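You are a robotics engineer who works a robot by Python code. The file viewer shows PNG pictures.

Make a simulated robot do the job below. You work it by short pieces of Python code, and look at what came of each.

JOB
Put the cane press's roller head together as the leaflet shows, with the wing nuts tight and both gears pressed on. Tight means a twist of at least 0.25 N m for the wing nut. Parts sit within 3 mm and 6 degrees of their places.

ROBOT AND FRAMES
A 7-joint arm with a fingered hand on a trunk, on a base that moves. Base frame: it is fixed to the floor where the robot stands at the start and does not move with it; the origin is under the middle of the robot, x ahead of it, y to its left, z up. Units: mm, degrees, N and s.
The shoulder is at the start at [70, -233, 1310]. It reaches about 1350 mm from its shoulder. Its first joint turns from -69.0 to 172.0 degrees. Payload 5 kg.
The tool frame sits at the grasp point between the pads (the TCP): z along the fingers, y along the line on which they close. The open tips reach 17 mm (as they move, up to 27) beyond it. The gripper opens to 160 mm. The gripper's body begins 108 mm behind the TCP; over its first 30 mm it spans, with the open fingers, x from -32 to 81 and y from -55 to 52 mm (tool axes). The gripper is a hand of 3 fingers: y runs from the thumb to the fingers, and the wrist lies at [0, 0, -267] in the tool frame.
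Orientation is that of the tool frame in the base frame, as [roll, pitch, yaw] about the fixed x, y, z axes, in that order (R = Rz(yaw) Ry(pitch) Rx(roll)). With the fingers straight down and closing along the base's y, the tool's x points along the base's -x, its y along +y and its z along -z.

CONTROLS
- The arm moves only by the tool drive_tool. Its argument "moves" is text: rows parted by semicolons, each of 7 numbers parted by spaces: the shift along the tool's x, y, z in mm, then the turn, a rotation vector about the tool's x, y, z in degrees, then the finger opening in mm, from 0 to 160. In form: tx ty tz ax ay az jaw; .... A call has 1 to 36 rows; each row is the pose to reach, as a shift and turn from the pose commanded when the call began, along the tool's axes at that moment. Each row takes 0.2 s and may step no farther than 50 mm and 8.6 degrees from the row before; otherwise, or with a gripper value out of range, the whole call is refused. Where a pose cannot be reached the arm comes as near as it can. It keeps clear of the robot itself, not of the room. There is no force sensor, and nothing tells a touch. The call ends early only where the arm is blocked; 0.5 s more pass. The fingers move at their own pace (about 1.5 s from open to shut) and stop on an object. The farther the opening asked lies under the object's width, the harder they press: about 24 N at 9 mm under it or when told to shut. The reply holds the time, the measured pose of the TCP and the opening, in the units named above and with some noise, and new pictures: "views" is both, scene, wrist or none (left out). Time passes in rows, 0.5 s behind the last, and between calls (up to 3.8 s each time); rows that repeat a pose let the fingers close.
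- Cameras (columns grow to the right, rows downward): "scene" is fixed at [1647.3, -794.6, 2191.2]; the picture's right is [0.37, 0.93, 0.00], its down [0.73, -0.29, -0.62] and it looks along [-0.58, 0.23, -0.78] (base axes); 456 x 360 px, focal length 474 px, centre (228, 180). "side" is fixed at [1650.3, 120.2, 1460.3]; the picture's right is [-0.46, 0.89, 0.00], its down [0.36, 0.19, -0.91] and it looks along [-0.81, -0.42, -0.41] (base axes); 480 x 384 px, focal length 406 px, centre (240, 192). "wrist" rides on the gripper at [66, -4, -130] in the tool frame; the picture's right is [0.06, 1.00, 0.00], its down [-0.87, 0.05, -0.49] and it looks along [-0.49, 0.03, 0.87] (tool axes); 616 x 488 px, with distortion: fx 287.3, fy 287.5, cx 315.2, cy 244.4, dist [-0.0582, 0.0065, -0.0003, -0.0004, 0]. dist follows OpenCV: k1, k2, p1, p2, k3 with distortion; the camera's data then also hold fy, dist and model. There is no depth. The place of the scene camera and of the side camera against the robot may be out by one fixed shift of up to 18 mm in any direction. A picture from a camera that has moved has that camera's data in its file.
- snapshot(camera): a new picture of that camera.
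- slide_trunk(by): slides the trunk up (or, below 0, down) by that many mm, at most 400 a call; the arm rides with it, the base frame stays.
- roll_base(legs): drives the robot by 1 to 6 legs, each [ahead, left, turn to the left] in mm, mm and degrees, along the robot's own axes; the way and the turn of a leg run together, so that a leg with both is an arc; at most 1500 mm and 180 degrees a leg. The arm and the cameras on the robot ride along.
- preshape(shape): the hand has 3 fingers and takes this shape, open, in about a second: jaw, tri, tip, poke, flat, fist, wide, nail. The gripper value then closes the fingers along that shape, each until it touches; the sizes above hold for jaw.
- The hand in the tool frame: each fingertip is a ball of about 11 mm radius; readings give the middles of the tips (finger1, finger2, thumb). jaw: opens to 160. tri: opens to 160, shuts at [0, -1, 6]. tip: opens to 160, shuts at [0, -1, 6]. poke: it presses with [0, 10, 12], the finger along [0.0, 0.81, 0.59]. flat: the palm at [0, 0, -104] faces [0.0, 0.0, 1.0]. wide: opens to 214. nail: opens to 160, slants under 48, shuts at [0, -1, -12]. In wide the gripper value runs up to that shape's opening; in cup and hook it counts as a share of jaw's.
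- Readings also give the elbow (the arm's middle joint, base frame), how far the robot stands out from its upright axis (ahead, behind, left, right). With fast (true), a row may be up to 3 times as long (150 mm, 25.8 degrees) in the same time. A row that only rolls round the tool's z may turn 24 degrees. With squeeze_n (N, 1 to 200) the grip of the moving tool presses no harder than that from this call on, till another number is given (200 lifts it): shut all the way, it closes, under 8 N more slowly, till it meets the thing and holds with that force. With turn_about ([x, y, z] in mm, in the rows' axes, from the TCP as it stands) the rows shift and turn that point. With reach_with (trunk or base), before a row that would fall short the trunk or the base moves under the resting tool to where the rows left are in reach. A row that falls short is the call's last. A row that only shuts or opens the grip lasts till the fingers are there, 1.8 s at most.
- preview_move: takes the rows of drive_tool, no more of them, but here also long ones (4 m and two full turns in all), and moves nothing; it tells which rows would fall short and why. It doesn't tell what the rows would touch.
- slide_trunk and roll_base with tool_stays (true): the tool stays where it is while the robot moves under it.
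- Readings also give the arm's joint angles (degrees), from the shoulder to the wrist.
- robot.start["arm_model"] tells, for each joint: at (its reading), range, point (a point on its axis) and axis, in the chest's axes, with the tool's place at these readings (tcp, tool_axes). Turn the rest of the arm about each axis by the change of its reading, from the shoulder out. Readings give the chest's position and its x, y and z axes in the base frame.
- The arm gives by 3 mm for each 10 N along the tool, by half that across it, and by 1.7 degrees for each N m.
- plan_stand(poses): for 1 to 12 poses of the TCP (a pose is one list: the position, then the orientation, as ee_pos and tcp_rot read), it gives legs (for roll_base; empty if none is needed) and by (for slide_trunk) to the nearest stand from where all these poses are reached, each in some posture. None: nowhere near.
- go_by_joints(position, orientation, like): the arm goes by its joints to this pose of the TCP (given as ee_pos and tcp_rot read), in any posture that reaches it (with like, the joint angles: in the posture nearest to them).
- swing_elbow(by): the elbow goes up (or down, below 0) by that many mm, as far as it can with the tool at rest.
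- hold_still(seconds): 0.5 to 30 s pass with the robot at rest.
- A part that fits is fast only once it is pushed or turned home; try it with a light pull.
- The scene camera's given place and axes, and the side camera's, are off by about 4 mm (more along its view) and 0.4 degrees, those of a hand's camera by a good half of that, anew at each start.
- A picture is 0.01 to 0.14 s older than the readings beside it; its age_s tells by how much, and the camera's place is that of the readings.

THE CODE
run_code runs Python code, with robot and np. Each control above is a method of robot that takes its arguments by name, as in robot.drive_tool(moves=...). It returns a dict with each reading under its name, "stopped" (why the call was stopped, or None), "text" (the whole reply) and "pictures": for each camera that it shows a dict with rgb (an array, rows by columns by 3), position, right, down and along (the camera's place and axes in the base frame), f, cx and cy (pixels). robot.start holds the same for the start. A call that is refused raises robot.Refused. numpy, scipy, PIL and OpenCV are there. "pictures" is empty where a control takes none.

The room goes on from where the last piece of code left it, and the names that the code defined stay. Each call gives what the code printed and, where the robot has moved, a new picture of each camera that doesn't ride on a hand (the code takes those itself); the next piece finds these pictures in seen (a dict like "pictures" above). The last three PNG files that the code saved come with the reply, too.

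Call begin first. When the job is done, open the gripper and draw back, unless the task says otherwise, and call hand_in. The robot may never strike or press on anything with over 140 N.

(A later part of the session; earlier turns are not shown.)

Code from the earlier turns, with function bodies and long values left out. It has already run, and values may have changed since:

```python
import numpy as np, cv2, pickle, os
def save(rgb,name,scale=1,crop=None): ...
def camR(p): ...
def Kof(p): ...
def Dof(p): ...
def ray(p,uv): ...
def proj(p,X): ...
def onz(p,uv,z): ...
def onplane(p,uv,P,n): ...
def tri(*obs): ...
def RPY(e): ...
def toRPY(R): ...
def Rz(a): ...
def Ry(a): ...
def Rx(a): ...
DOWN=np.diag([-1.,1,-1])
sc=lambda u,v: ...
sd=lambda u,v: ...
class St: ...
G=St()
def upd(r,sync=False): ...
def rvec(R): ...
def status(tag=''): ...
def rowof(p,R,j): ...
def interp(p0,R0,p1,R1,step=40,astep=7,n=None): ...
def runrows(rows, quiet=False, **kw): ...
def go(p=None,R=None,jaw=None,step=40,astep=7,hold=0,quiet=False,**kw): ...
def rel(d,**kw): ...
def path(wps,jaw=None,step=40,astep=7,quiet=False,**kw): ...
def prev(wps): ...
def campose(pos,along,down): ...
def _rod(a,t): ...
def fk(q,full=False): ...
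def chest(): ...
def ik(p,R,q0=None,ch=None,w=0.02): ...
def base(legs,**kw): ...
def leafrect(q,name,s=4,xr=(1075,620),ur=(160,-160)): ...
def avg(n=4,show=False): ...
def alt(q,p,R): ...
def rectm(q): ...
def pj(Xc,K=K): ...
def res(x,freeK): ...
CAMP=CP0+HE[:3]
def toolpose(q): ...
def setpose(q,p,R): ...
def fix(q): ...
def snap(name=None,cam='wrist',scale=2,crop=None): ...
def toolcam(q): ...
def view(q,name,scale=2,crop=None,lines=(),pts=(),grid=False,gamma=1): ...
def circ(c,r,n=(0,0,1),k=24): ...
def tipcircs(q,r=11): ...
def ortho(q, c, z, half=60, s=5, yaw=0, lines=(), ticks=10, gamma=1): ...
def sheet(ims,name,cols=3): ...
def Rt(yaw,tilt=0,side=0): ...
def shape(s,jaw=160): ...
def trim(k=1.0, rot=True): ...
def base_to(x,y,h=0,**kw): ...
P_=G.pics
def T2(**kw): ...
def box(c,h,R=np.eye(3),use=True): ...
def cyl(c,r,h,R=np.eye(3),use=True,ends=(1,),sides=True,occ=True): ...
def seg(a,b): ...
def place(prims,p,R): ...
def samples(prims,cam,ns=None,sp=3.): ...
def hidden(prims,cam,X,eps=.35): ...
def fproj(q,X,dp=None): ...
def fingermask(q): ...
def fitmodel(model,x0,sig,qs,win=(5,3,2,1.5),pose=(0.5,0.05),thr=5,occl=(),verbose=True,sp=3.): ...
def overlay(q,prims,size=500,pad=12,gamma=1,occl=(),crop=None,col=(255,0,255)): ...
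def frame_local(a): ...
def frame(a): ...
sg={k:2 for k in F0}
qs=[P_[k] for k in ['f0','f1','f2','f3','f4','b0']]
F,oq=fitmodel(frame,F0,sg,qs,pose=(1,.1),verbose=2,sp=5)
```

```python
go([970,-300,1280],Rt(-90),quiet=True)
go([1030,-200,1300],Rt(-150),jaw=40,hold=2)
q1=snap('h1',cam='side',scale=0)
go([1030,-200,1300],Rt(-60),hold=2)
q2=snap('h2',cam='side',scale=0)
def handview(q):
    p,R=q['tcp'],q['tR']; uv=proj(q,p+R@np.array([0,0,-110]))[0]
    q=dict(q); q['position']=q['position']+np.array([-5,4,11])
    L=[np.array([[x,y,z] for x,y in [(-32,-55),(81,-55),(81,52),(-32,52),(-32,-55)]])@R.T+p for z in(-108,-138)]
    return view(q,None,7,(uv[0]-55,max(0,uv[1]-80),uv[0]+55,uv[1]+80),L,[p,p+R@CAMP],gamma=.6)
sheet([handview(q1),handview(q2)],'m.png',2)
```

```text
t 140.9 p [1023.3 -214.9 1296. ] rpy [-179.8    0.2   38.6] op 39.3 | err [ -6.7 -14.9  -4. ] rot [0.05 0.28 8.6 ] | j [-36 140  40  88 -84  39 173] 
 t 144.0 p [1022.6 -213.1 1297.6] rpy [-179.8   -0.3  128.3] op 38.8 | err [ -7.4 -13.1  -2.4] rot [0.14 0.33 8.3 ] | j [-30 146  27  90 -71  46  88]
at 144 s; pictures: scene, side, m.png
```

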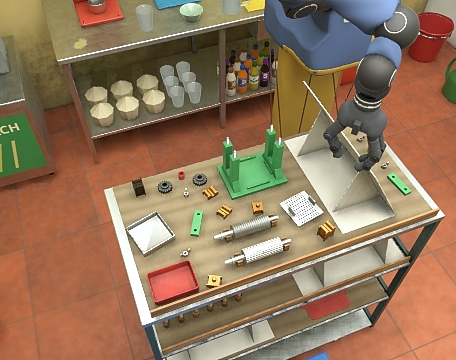

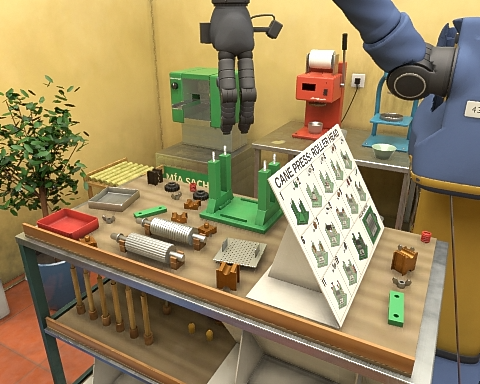

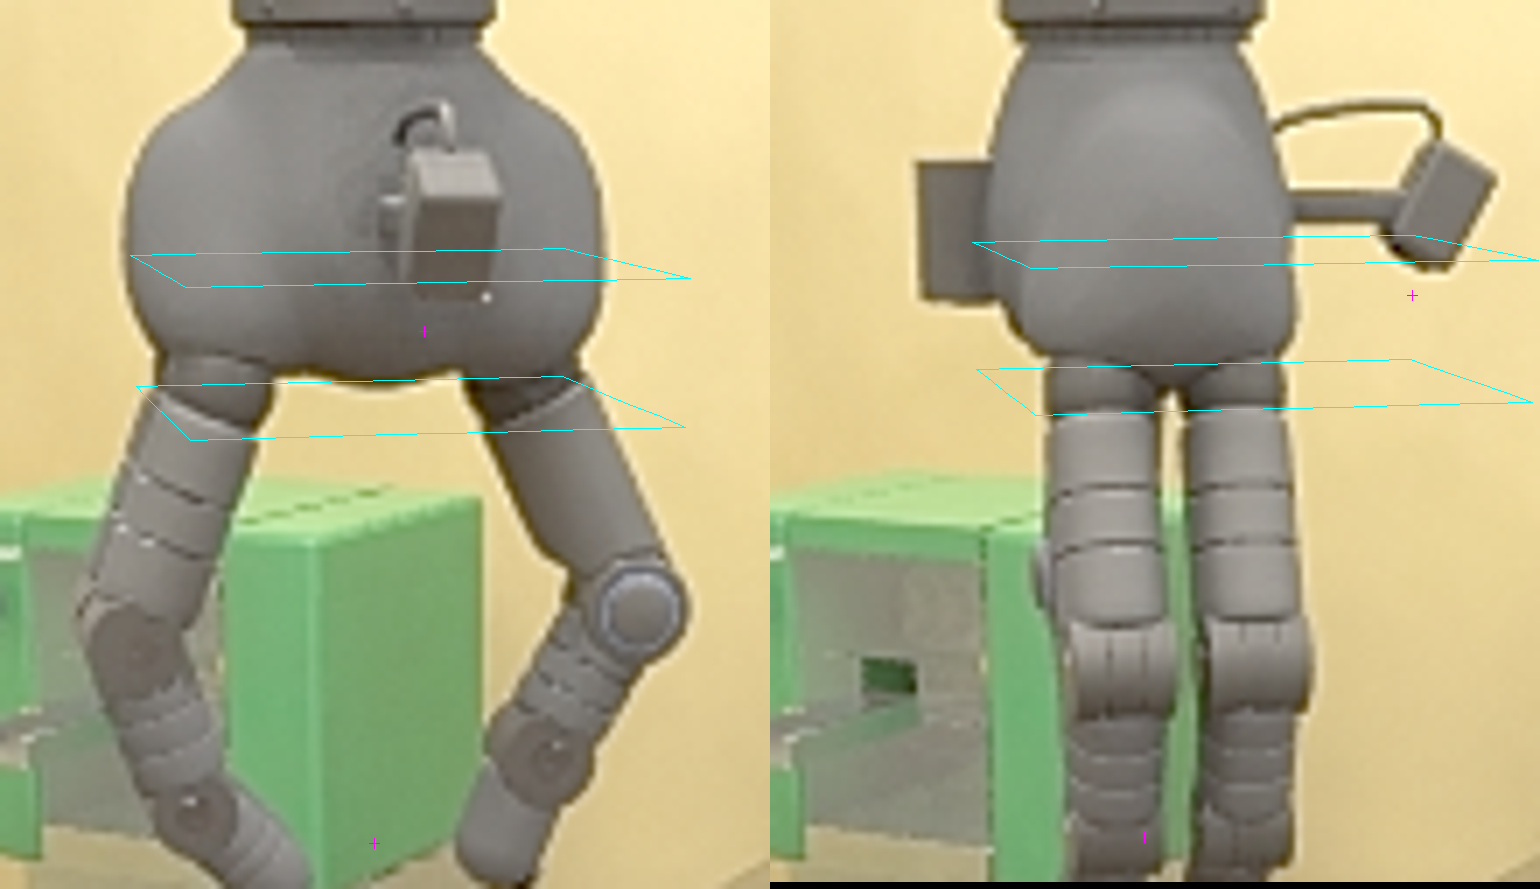

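```python
def runrows(rows,quiet=False,**kw):
    i=0
    while i<len(rows):
        ch=rows[i:i+36]
        for k,x in enumerate(ch):
            if np.linalg.norm(rvec(G.cR.T@x[1]))>170: ch=ch[:k]; break
        i+=len(ch)
        r=robot.drive_tool(moves='; '.join(rowof(*x) for x in ch),**kw)
        G.cp=np.array(ch[-1][0],float); G.cR=ch[-1][1].copy(); G.jaw=ch[-1][2]
        upd(r)
        extra=[l for l in r['text'].split('\n') if l.split(':')[0] not in KEYS]
        if extra: print('TEXT',extra)
        if r['stopped'] or any('short' in l for l in extra):
            status('!!'); upd(r,True); raise RuntimeError('move did not finish')
    if not quiet: status()
    return True
KEYS=[l.split(':')[0] for l in robot.start['text'].split('\n')]
upd(G.L,True); trim(.5)
ZT=946.5
def prism(poly,z0,z1,top=True,bot=True,vert=True):
    pr=[];n=len(poly)
    for i in range(n):
        a,b=poly[i],poly[(i+1)%n]
        if top: pr.append(seg([*a,z1],[*b,z1]))
        if bot: pr.append(seg([*a,z0],[*b,z0]))
        if vert: pr.append(seg([*a,z0],[*a,z1]))
    return pr
def block_local(a,kind):
    cx,fx,ty,ft,H,gr=a['cx'],a['fx'],a['ty'],a['ft'],a['H'],a['gr']; pr=[]
    gt=kind in('low','tall'); gb=kind in('top','tall')
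    for s in(-1,1):
        pl=[(s*gr,-ty),(s*fx,-ty),(s*fx,-ty+ft),(s*cx,-ty+ft),(s*cx,ty-ft),(s*fx,ty-ft),(s*fx,ty),(s*gr,ty)]
        for i in range(7):
            pr.append(seg([*pl[i],H],[*pl[i+1],H])); pr.append(seg([*pl[i],0],[*pl[i+1],0]))
        for i in range(1,7): pr.append(seg([*pl[i],0],[*pl[i],H]))
        if gt: pr.append(seg([s*gr,-ty,H],[s*gr,ty,H]))
        else: pr.append(seg([-gr,s*ty,H],[gr,s*ty,H]))
        if not gb: pr.append(seg([-gr,s*ty,0],[gr,s*ty,0]))
        pr.append(box([s*(gr+cx)/2,0,H/2],[(cx-gr)/2-.1,ty-.1,H/2-.1],use=False))
        for u in(-1,1): pr.append(box([s*(cx+fx-2)/2,u*(ty-ft/2),H/2],[(fx-cx+2)/2-.1,ft/2-.1,H/2-.1],use=False))
    z0=6 if gb else 0; z1=H-6 if gt else H
    pr.append(box([0,0,(z0+z1)/2],[gr+1,ty-.1,(z1-z0)/2-.1],use=False))
    if kind=='top': pr.append(cyl([0,0,H+(a['ph']-1.5)/2],a['pr'],(a['ph']-1.5)/2,ends=(-1,))); pr.append(cyl([0,0,H+a['ph']-.5],a['pr']-1,.5,ends=(1,),sides=False))
    return pr
def PR(a): return np.array([a['x'],a['y'],a['z']]),Rz(a['yaw'])@Ry(a.get('ry',0))@Rx(a.get('rx',0))
def mblock(kind): return lambda a: place(block_local(a,kind),*PR(a))
def tray_local(a):
    h,hy,H,w=a['hx'],a['hy'],a['H'],a['w'];pr=[]
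    for hx_,hy_ in[(h,hy),(h-w,hy-w)]:
        for s in(-1,1): pr+=[seg([s*hx_,-hy_+4,H],[s*hx_,hy_-4,H]),seg([-hx_+4,s*hy_,H],[hx_-4,s*hy_,H])]
    for s in(-1,1):
        pr+=[seg([s*h,-hy+4,0],[s*h,hy-4,0]),seg([-h+4,s*hy,0],[h-4,s*hy,0]),seg([s*(h-w),-hy+4,a['fl']],[s*(h-w),hy-4,a['fl']]),seg([-h+4,s*(hy-w),a['fl']],[h-4,s*(hy-w),a['fl']])]
        pr+=[box([s*(h-w/2),0,H/2],[w/2-.1,hy,H/2-.1],use=False),box([0,s*(hy-w/2),H/2],[h,w/2-.1,H/2-.1],use=False)]
    pr.append(box([0,0,a['fl']/2-.1],[h-1,hy-1,a['fl']/2],use=False))
    return pr
mtray=lambda a: place(tray_local(a),*PR(a))
def Qs(*n): return [P_[k] for k in n]
TR0=dict(x=830.4,y=-717.8,z=ZT,yaw=13.5,hx=54.5,hy=54,H=22,w=2,fl=2)
TR,oq=fitmodel(mtray,TR0,dict(x=3,y=3,z=2,yaw=2,hx=2,hy=2,H=2,w=.5,fl=.5),Qs('g0','g1','g2','g3','g4','g7'),win=(3,2,1.2,1),pose=(.8,.1),verbose=2)
ims=[overlay(q,mtray(TR),500) for q in oq[:3]]
B0=dict(cx=16,fx=20.5,ty=15,ft=3,gr=8,z=ZT)
sgB=dict(x=3,y=3,z=1.5,yaw=3,cx=1,fx=1,ty=1,ft=.5,gr=1,H=2)
L1,oq=fitmodel(mblock('low'),dict(B0,x=751.7,y=-492.7,yaw=104,H=14.5),sgB,Qs('g0','f2','f1','f0','b0'),win=(3,2,1.2,1),pose=(.8,.1),sp=2); ims+=[overlay(q,mblock('low')(L1),500) for q in oq[:3]]
TA1,oq=fitmodel(mblock('tall'),dict(B0,x=1028.2,y=-222.2,yaw=104.7,H=47),sgB,Qs('g6','g7','g5','f4','b0'),win=(3,2,1.2,1),pose=(.8,.1),sp=2); ims+=[overlay(q,mblock('tall')(TA1),500) for q in oq[:3]]
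sheet(ims,'m.png',3)
```

```text
{'x': 830.78, 'y': -717.68, 'z': 943.68, 'yaw': 13.37, 'hx': 54.4, 'hy': 53.38, 'H': 23.62, 'w': 0.02, 'fl': 2.0}
  n [136, 192, 192, 108, 74, 208] med [0.08, 0.14, 0.09, 0.08, 0.05, 0.21]
[[ 1.46  0.03 -0.08  0.02 -0.05  0.04]
 [-0.75 -0.47  2.5  -0.02 -0.03 -0.01]
 [-0.42  0.16 -0.98  0.02 -0.02 -0.01]
 [-0.14  0.01  0.02 -0.    0.02 -0.  ]
 [ 0.25 -0.06 -0.34  0.03 -0.01  0.03]
 [-0.42  0.33 -0.66  0.1   0.   -0.07]]
{'cx': 15.98, 'fx': 20.72, 'ty': 15.71, 'ft': 2.75, 'gr': 8.31, 'z': 945.15, 'x': 751.53, 'y': -492.91, 'yaw': 104.21, 'H': 17.32}
  n [174, 112, 155, 145, 130] med [0.22, 0.17, 0.14, 0.12, 0.1]
{'cx': 15.82, 'fx': 20.75, 'ty': 15.64, 'ft': 2.92, 'gr': 8.27, 'z': 946.41, 'x': 1028.62, 'y': -221.97, 'yaw': 104.14, 'H': 45.5}
  n [242, 194, 0, 127, 249] med [0.19, 0.1, None, 0.17, 0.17]
at 144 s; pictures: m.png
```

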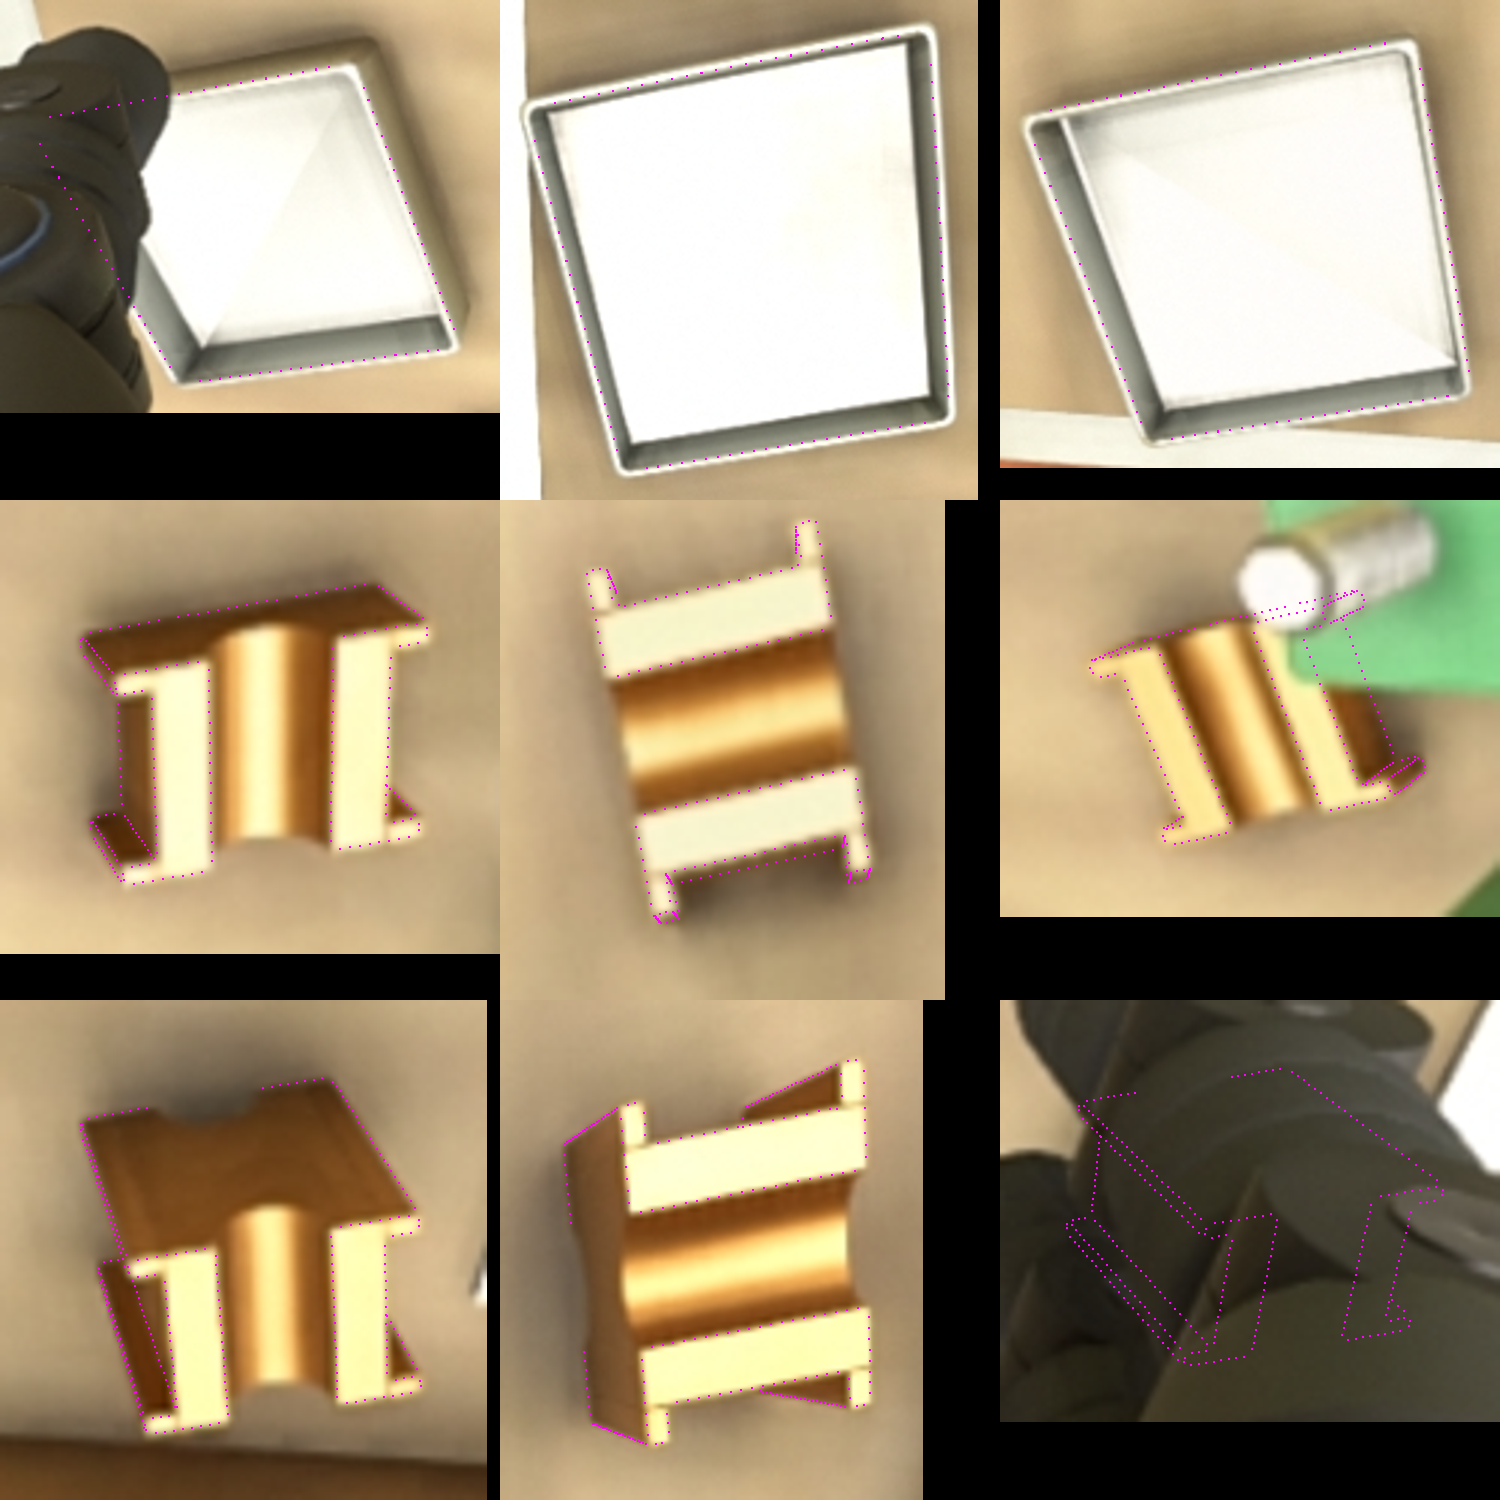

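```python
def str_local(a):
    pr=[box([0,0,a['H']-1],[a['hx'],a['hy'],1],use='top')]
    for s in(-1,1): pr.append(box([s*a['tx'],0,a['H']+a['th']/2],[a['tw'],a['ty'],a['th']/2]))
    return pr
mstr=lambda a: place(str_local(a),*PR(a))
S0_=dict(x=919.8,y=-248,z=ZT,yaw=99.4,hx=49.4,hy=50.3,H=13,tx=39,tw=1.2,ty=16,th=20)
ST,oq=fitmodel(mstr,S0_,dict(x=2,y=2,yaw=2,hx=2,hy=2,H=3,tx=2,tw=.3,ty=1,th=3),Qs('g6','g7','f4','f2','b0','f3'),win=(3,2,1.2,1),pose=(.8,.1),verbose=2)
ims=[overlay(q,mstr(ST),500) for q in oq[:2]]
TR,oq=fitmodel(mtray,dict(TR0,hx=56,hy=55,H=21.5),dict(x=3,y=3,z=1,yaw=2,hx=2,hy=2,H=2,w=.05,fl=.5),Qs('g0','g1','g2','g3','g4','g7'),win=(1.5,1.2,1),pose=(.8,.1),verbose=2)
ims+=[overlay(oq[1],mtray(TR),500)]
def ribs_local(a):
    pr=[]
    for s in(-1,1):
        pr.append(box([s*a['rx_'],0,a['zb']+a['rh']/2],[a['rw'],a['rl'],a['rh']/2],use='top'))
        pr.append(box([0,s*a['ry_'],a['zb']+a['rh']/2],[a['rl2'],a['rw'],a['rh']/2],use='top'))
    return pr
mfr=lambda a: place(frame_local(a)+ribs_local(a),np.array([a['x'],a['y'],0]),Rz(a['yaw']))
F2,oq=fitmodel(mfr,dict(F,rx_=58.5,ry_=59.5,rh=5,rw=1.5,rl=40,rl2=30),dict(sg,rx_=2,ry_=2,rh=2,rw=1,rl=2,rl2=2),qs,win=(2,1.5,1),pose=(.8,.1),sp=5)
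ims+=[ortho(q,(F['x'],F['y']),F2['zb']+F2['rh'],(70,70),3.6,F['yaw']) for q in (oq[1],oq[4])]
ims.append(view(G.pics['l4'],None,4,(150,120,310,240)).rotate(180))
sheet(ims,'m.png',3)
```

```text
{'x': 919.41, 'y': -247.73, 'yaw': 99.51, 'hx': 50.11, 'hy': 51.17, 'H': 11.6, 'tx': 39.06, 'tw': 0.32, 'ty': 16.14, 'th': 19.61}
  n [199, 187, 185, 137, 191, 100] med [0.21, 0.16, 0.21, 0.26, 0.23, 0.18]
[[-1.1  -0.72  0.34 -0.04  0.06  0.05]
 [ 0.18  0.42  0.63  0.04 -0.01 -0.01]
 [-0.52  0.51 -0.24  0.04  0.08  0.03]
 [ 1.35 -0.92 -0.25 -0.1  -0.1  -0.16]
 [-0.26  0.1  -0.24  0.01  0.06  0.01]
 [ 0.42  0.56 -0.14  0.04 -0.04  0.01]]
{'x': 830.52, 'y': -717.58, 'z': 945.51, 'yaw': 13.35, 'hx': 55.56, 'hy': 54.85, 'H': 22.77, 'w': 2.0, 'fl': 3.23}
  n [173, 239, 231, 132, 88, 253] med [0.24, 0.19, 0.24, 0.31, 0.2, 0.35]
[[ 0.09  1.11  0.42  0.02 -0.08  0.03]
 [-0.21 -0.21  0.61 -0.03  0.    0.  ]
 [ 0.6  -0.03  0.02  0.05  0.    0.01]
 [ 0.1  -0.48 -0.24  0.    0.01  0.02]
 [-0.48 -0.03 -0.01  0.02  0.03  0.02]
 [-0.11 -0.38 -0.16  0.06 -0.03 -0.  ]]
{'x': 729.51, 'y': -336.88, 'yaw': -0.9, 'zb': 961.38, 'bx': 73.72, 'by': 97.83, 'px': 29.38, 'py': 74.48, 'hx': 12.43, 'hy': 11.49, 'zs': 998.06, 'zp': 1104.74, 'ru': 3.52, 'rx_': 58.28, 'ry_': 58.56, 'rh': 8.07, 'rw': 0.01, 'rl': 39.63, 'rl2': 29.44}
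  n [467, 483, 425, 457, 398, 311] med [0.18, 0.22, 0.3, 0.18, 0.27, 0.21]
at 144 s; pictures: m.png
```

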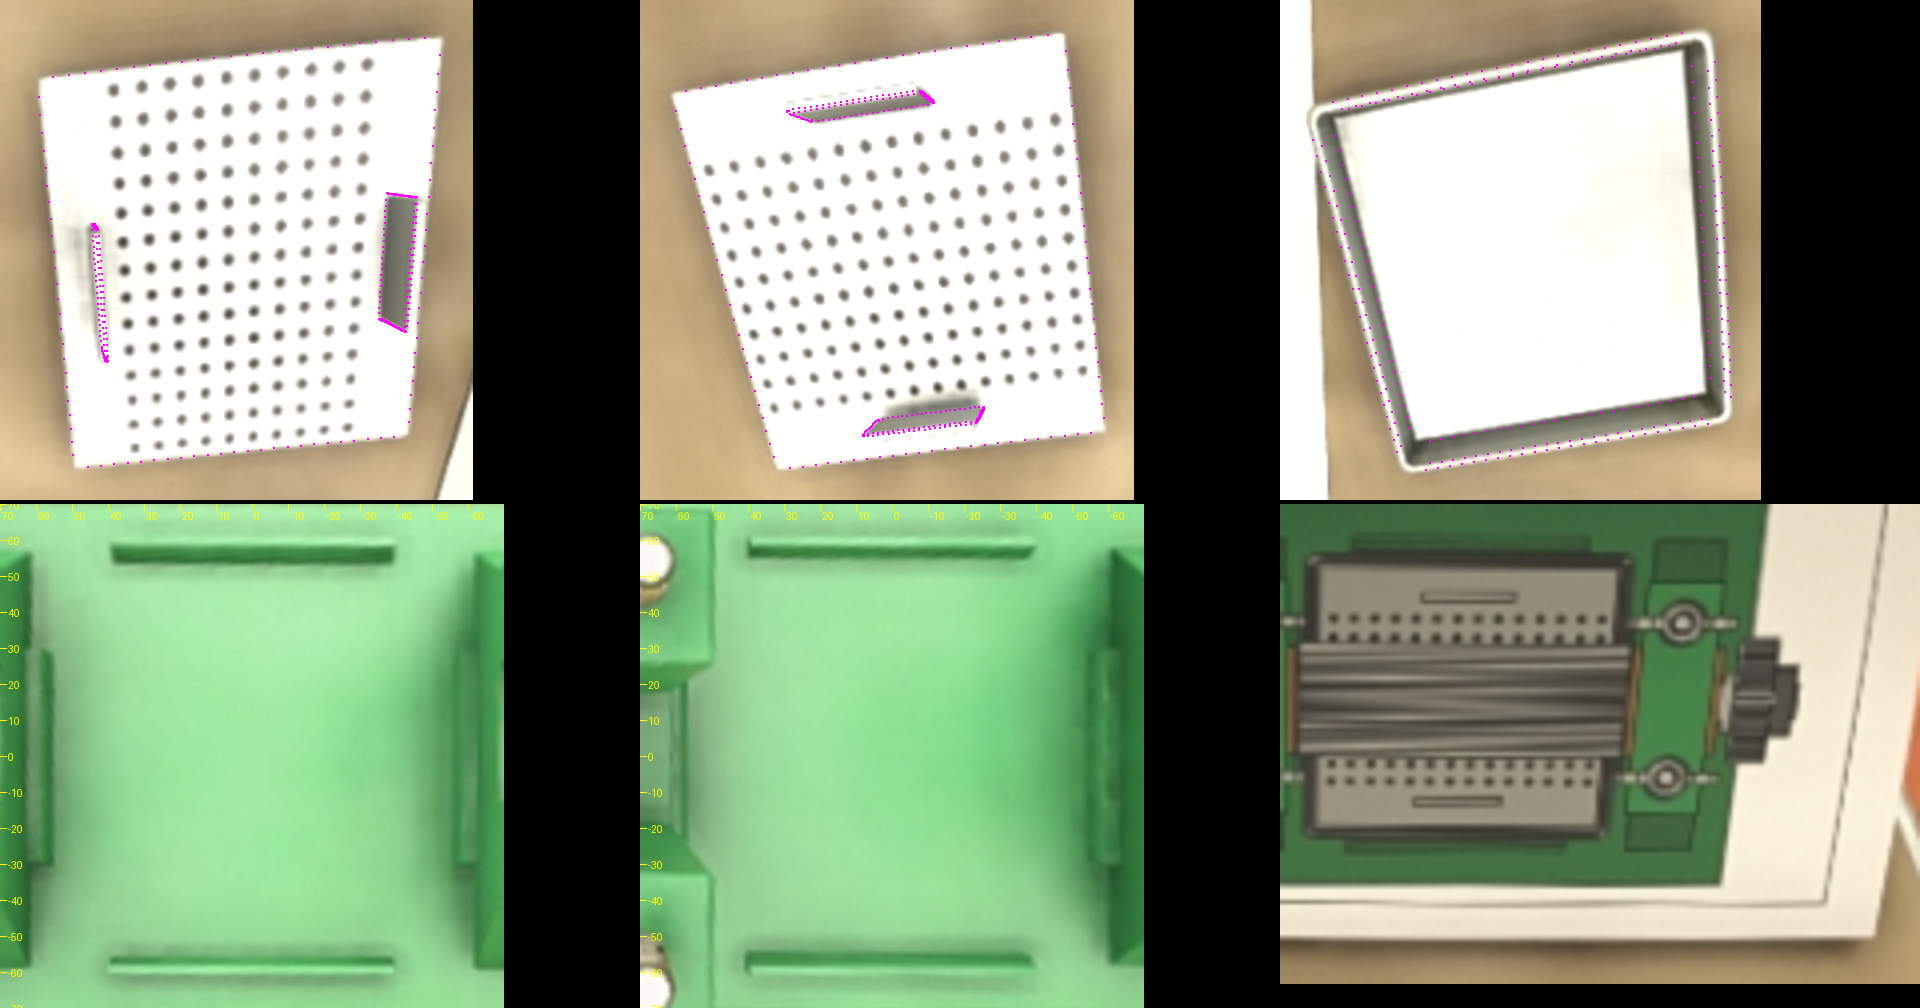

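```python
ZT=946.0
TR.update(z=ZT,H=22.3)
def locate(model,par,q,free=('x','y','yaw'),win=(5,3,1.5,1),sig=3,show=None,size=600,occl=(),sp=3,gamma=1,thr=5):
    sg=free if isinstance(free,dict) else {k:sig for k in free}
    par=dict(par); [par.setdefault(k,0) for k in sg]
    a,_=fitmodel(model,par,sg,[q],win=win,pose=None,occl=occl,sp=sp,thr=thr)
    if show: overlay(q,model(a),size,occl=occl,gamma=gamma,pad=25).save(show)
    return a
def yawof(R): return np.degrees(np.arctan2(-R[1,0],-R[0,0]))
path([([900,-450,1220],Rt(-20))],quiet=True); trim(.7)
go([TR['x'],TR['y'],1080],Rt(TR['yaw']),jaw=140,quiet=True); trim(.5)
go([TR['x'],TR['y'],1005],Rt(TR['yaw']),hold=1); q=snap('p0')
a=locate(mtray,TR,q,show='m.png')
```

```text
TEXT ["joints allow a turn about the tool's z of: [130.0, -220.0]"]
TEXT ["joints allow a turn about the tool's z of: [200.0, -220.0]"]
TEXT ["joints allow a turn about the tool's z of: [200.0, -220.0]"]
 t 149.8 p [ 832.8 -718.4 1006.9] rpy [-179.9    0.1 -166.7] op 139.2 | err [ 2.28 -0.82  1.9 ] rot [-0.07 -0.12 -0.05] | j [-30 122 -13  73 -50  38 -11] 
{'x': 830.67, 'y': -718.18, 'yaw': 13.37}
  n [225] med [0.36]
at 150 s; pictures: scene, side, p0.png, m.png
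```

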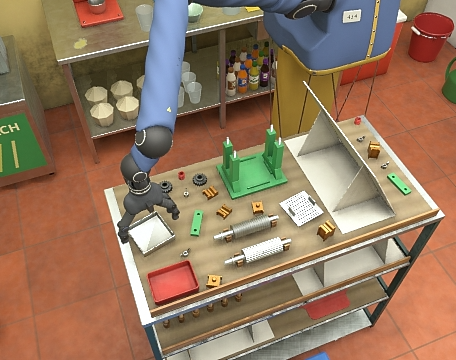

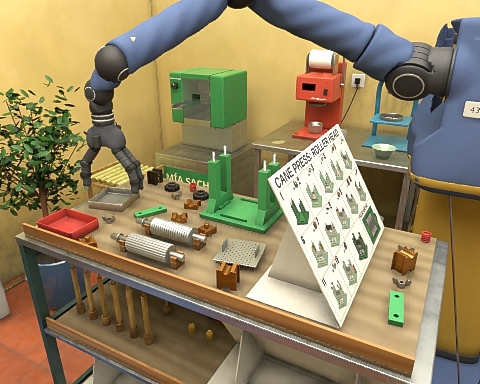

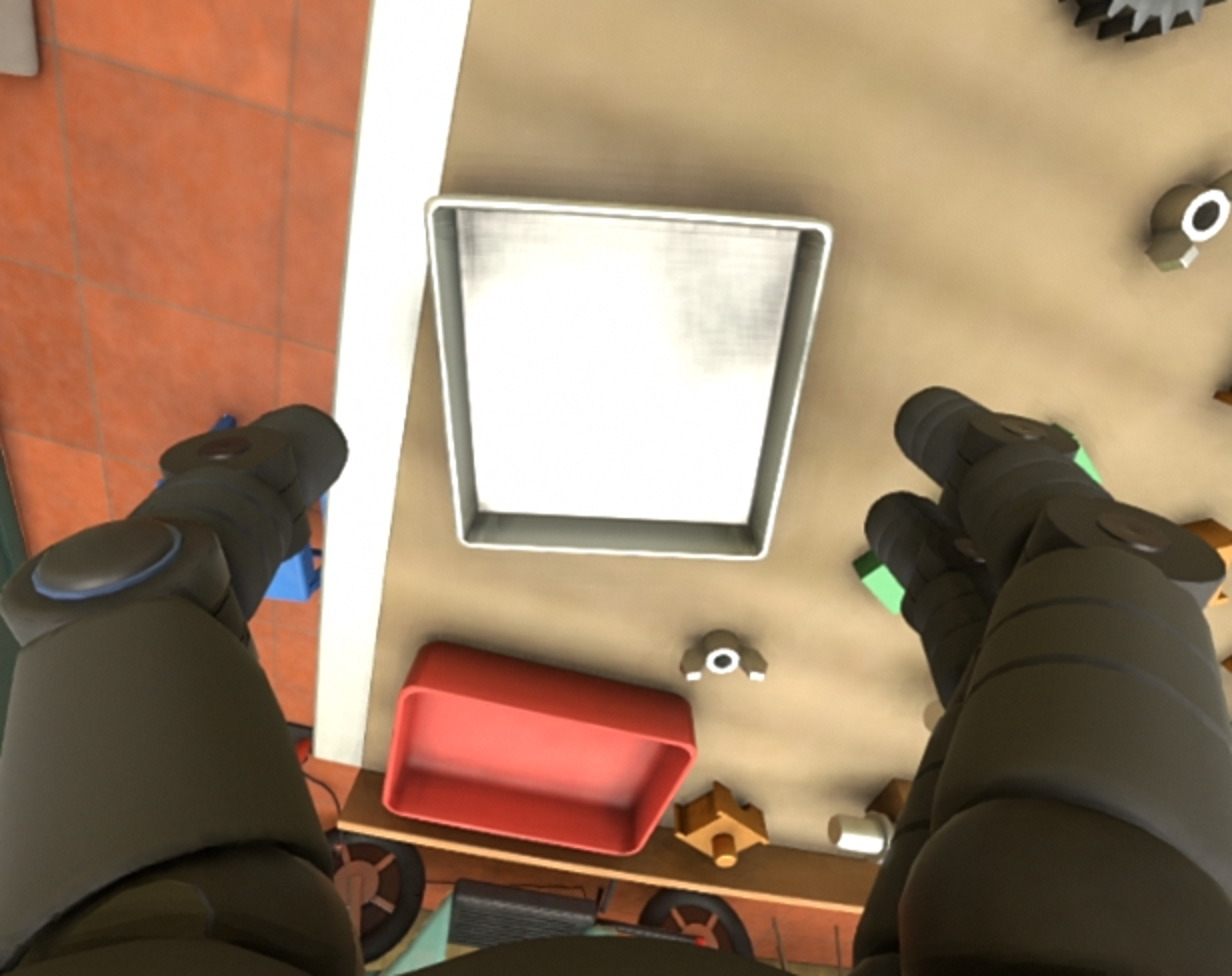

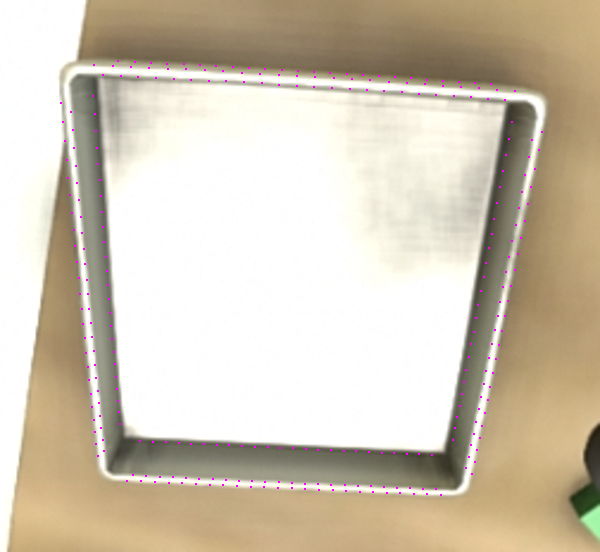

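```python
KEYS.append("joints allow a turn about the tool's z of")
def aim(q,target,R=None,**kw):
    # move so that the TCP gets to target, as seen from picture q (taken at the present pose)
    d=np.array(target,float)-q['P']; 
    G.cp=G.cp+(q['P']-G.cp)*[1,1,.6]
    return go(target,R,**kw)
def grip(j=0,n=None,hold=1,quiet=False):
    kw={} if n is None else dict(squeeze_n=n)
    runrows([(G.cp.copy(),G.cR.copy(),j)]*(1+hold),True,**kw)
    if not quiet: status('grip'); print('   tips',G.L['fingertips'])
aim(q,[a['x'],a['y'],969.5],Rt(a['yaw']),step=15)
grip(0,15)
q=snap('p1')
a=locate(mtray,a,q,free=dict(x=3,y=3,yaw=2,z=1,hx=1,hy=1),show='m.png')
```

```text
t 151.5 p [ 828.8 -717.7  970.5] rpy [-179.9    0.1 -166.7] op 139.2 | err [-1.87  0.48  1.  ] rot [-0.07 -0.12 -0.07] | j [-32 120 -12  74 -49  36 -10] 
grip t 153.8 p [ 828.9 -717.5  970.6] rpy [-179.9    0.1 -166.7] op 101.8 | err [-1.77  0.68  1.1 ] rot [-0.07 -0.12 -0.07] | j [-32 120 -12  74 -49  36 -10] 
   tips [[15.7, 59.2, 7.3], [-15.0, 59.8, 5.8], [0.3, -67.4, 5.0]]
{'x': 830.6, 'y': -718.48, 'z': 946.13, 'yaw': 13.18, 'hx': 55.07, 'hy': 54.13}
  n [207] med [0.27]
at 154 s; pictures: scene, side, p1.png, m.png
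```

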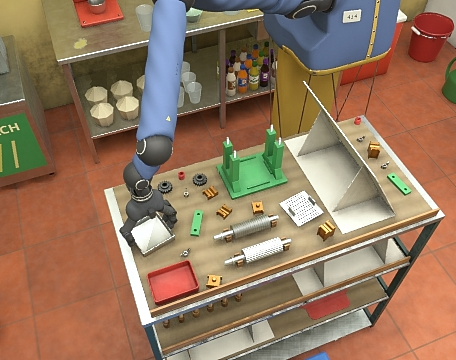

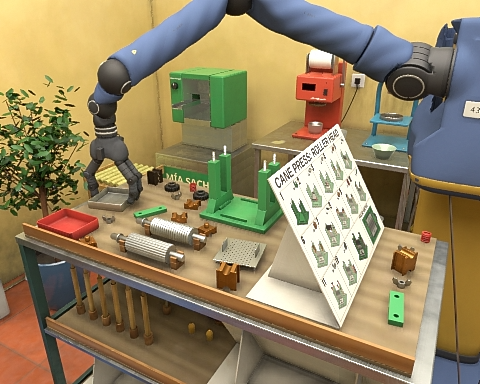

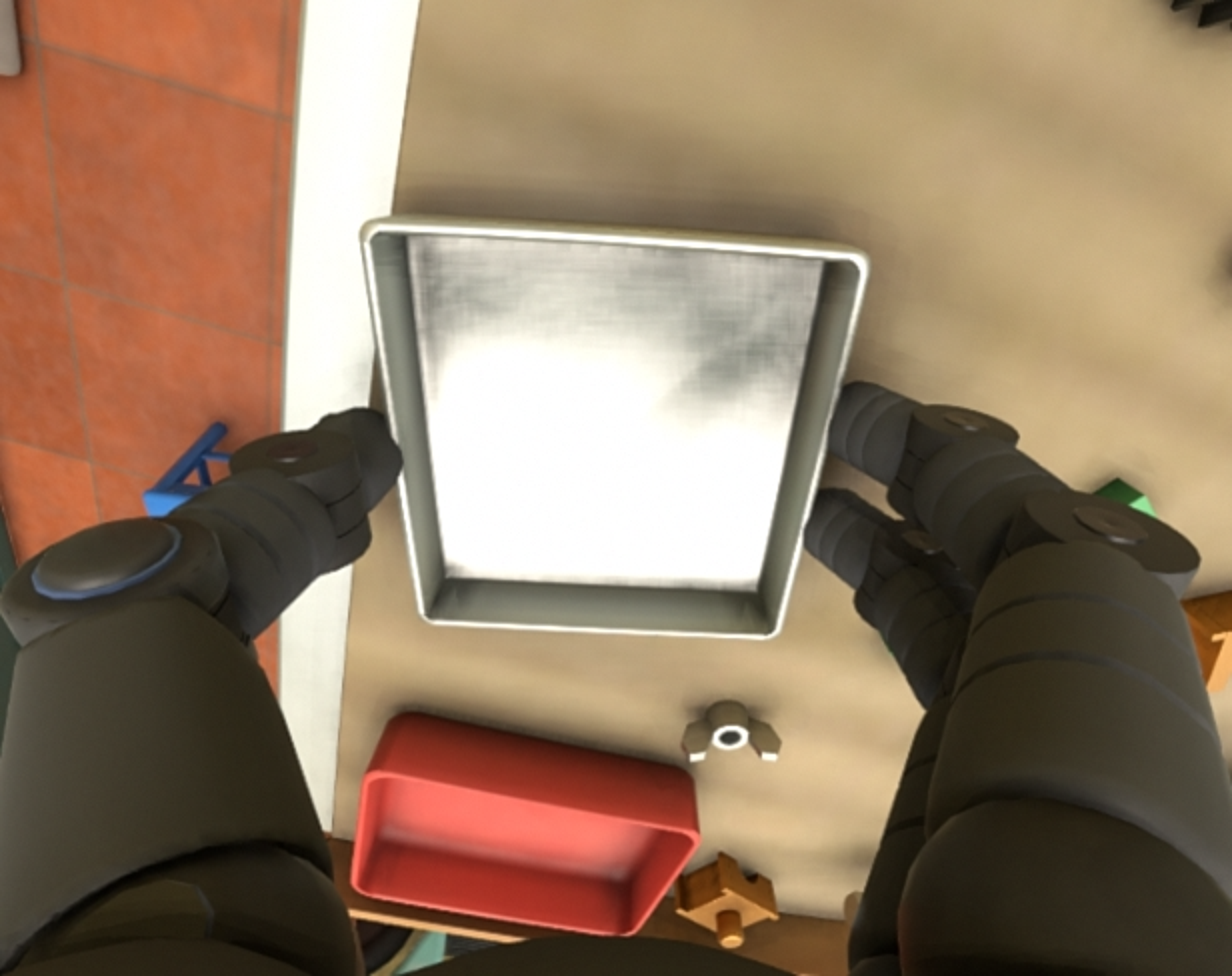

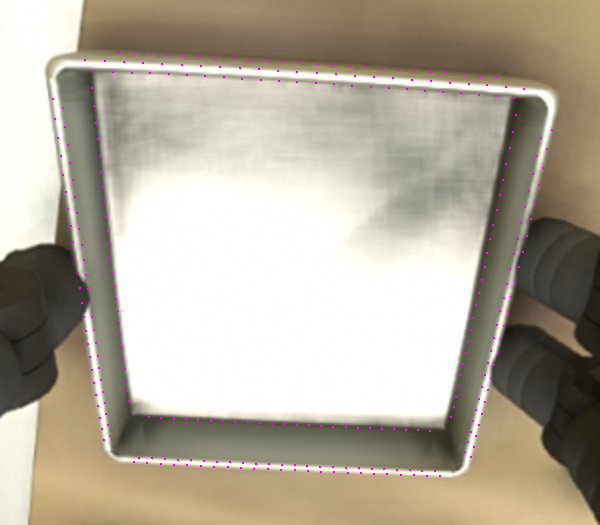

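```python
TRh=dict(a)
def inhand(a,q):
    p,R=PR(a); return q['R'].T@(p-q['P']), q['R'].T@R
def topar(a,p,R):
    a=dict(a); a['x'],a['y'],a['z']=p; e=toRPY(R); a['rx'],a['ry'],a['yaw']=e; return a
def held(a,h,q): return topar(a,q['P']+q['R']@h[0],q['R']@h[1])
H0=inhand(a,q); print(H0[0],rvec(DOWN@H0[1]))
rel([0,0,40],step=10); q=snap('p2',scale=0)
a=locate(mtray,held(TRh,H0,q),q,free=dict(x=3,y=3,z=2,yaw=2,rx=3,ry=3),show='m.png')
H1=inhand(a,q); print(H1[0],rvec(DOWN@H1[1])); print(q['tips'])
```

```text
[-0.44 -1.77 24.33] [ 0.11  0.07 -0.17]
 t 155.0 p [ 826.  -718.5 1010.6] rpy [-179.9    0.2 -166.6] op 101.4 | err [-4.67 -0.32  1.1 ] rot [-0.05 -0.22  0.03] | j [-28 122 -14  74 -51  38 -11] 
{'x': 827.38, 'y': -720.11, 'z': 985.2, 'yaw': 13.2, 'rx': 1.2, 'ry': -0.51}
  n [196] med [0.31]
[ 0.22 -1.83 24.37] [ 1.3  -0.33 -0.17]
[[ 15.7  59.2   7.3]
 [-15.   59.8   5.8]
 [  0.3 -67.4   5. ]]
at 155 s; pictures: scene, side, m.png
```

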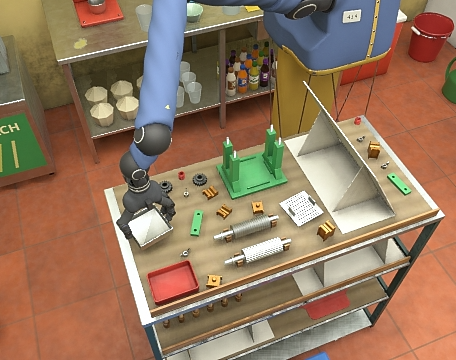

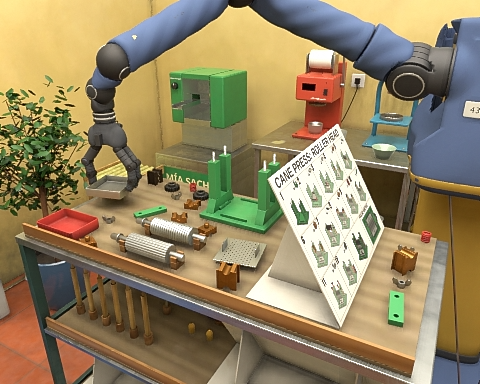

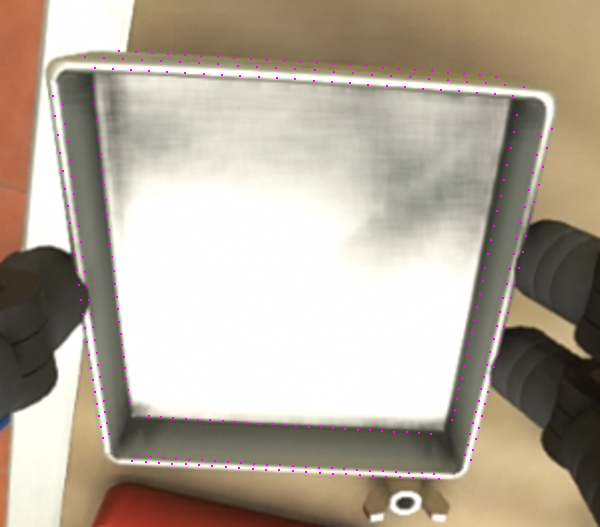

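```python
FR=dict(F2); FR.update(zb=961.0,zs=997.7,zp=1104.5,py=74.55)
FP=np.array([FR['x'],FR['y'],0]); FY=FR['yaw']; FRr=Rz(FY)
def fw(x,y,z): return FP+FRr@np.array([x,y,z],float)
def fl(p): return FRr.T@(np.array(p)-FP)
G.extra=[]
def fixframe(q,occl=(),show=None,win=(5,3,1.5,1),size=700,prims=None,pose=(1.5,.12)):
    pr=frame(FR)+G.extra
    _,oq=fitmodel(lambda a:pr,{},{},[q],win=win,pose=pose,occl=occl,verbose=False,sp=3)
    o=oq[0]; print('  pose fix',o['P']-q['P'],rvec(o['R']@q['R'].T))
    if show: overlay(o,pr+list(prims or []),size,occl=occl).save(show)
    return o
def ghost(prims): return [dict(m,use=False) for m in prims if m['t']!='seg']
HT=(np.array([-.2,-1.8,24.35]),H0[1])
go(G.cp+[0,0,170],quiet=True)
RT=Rt(FY+90)
path([([800,-560,1190],Rt(50)),(fw(0,0,1185),RT)],hold=0) if False else path([([800,-560,1190],Rt(50)),(fw(0,0,1185),RT)])
go(fw(0,0,1165),hold=2,step=10); q=snap('p3')
o=fixframe(q,ghost(mtray(held(TRh,HT,q))),'m.png')
print('tray in frame',fl(o['P']+o['R']@HT[0]),rvec(FRr.T@o['R']@HT[1]@Rz(-90)))
```

```text
t 159.4 p [ 724.6 -337.1 1185.7] rpy [179.9  -0.1 -90.8] op 101.1 | err [-4.91 -0.22  0.7 ] rot [-0.1  0.1  0.1] | j [  6 135 -11 125 -59  33 -52] 
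 t 160.5 p [ 726.2 -337.7 1166.2] rpy [-179.8    0.   -90.8] op 101.1 | err [-3.31 -0.82  1.2 ] rot [-0.  -0.2  0.1] | j [  5 133 -12 126 -58  30 -51] 
  pose fix [-0.32 -0.51  2.16] [ 0.02 -0.01  0.04]
tray in frame [  -1.28   -0.67 1143.56] [-0.07 -0.12 -0.08]
at 160 s; pictures: scene, side, p3.png, m.png
```

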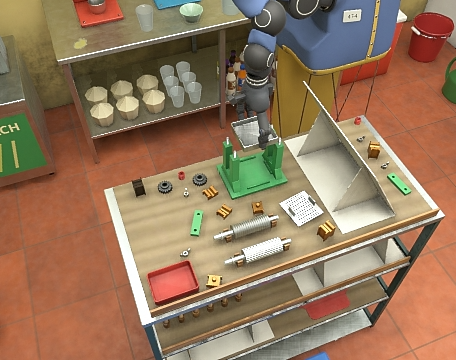

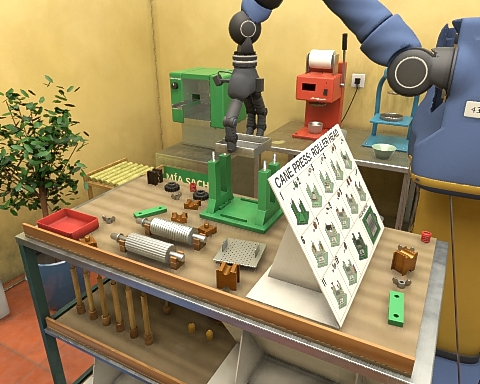

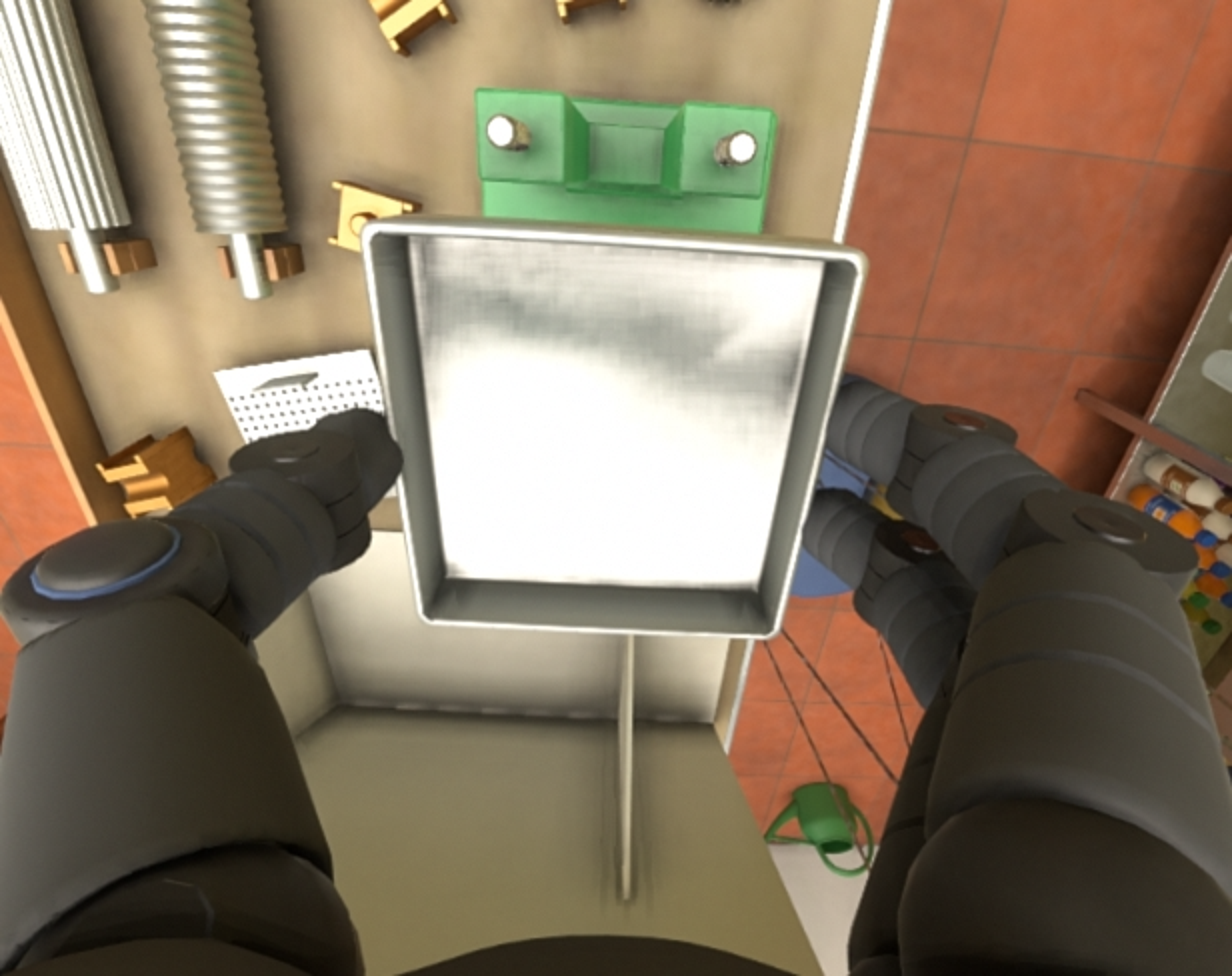

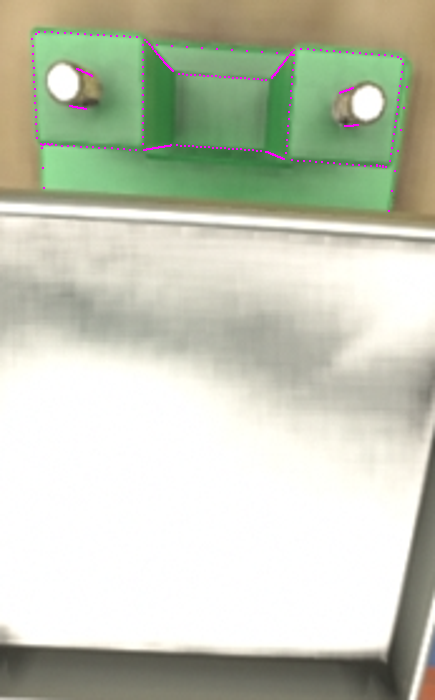

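```python
def partin(o,H,yaw0=0): 
    return fl(o['P']+o['R']@H[0]),rvec(FRr.T@o['R']@H[1]@Rz(-yaw0))
def nudge(d,**kw): return rel(FRr@np.array(d,float),**kw)
nudge([1.3,.7,-100],step=20,hold=1)
q=snap(); o=fixframe(q,ghost(mtray(held(TRh,HT,q)))); e,er=partin(o,HT,90); print(e,er)
nudge([-e[0],-e[1],1001-G.p[2]],step=15,hold=1)
q=snap('p4'); o=fixframe(q,ghost(mtray(held(TRh,HT,q))),'m.png',prims=mtray(held(TRh,HT,q))); e,er=partin(o,HT,90); print(e,er)
```

```text
t 162.2 p [ 726.5 -336.4 1066.3] rpy [-179.8    0.   -90.8] op 101.1 | err [-4.32 -0.2   1.3 ] rot [-0.  -0.2  0.1] | j [ -1 127 -13 128 -55  20 -49] 
  pose fix [ 1.11 -0.18  0.21] [ 0.01 -0.03  0.11]
[   0.2     0.56 1041.67] [-0.06 -0.12  0.01]
 t 163.6 p [ 727.  -336.7 1000.3] rpy [-179.9    0.1  -90.8] op 101.1 | err [-3.61  0.05  0.6 ] rot [ 0.1 -0.1  0.1] | j [ -8 123 -13 128 -53  13 -49] 
  pose fix [1.45 0.18 2.05] [-0.06 -0.11  0.09]
[  1.88   0.4  977.69] [ 0.01 -0.13 -0.04]
at 164 s; pictures: scene, side, p4.png, m.png
```

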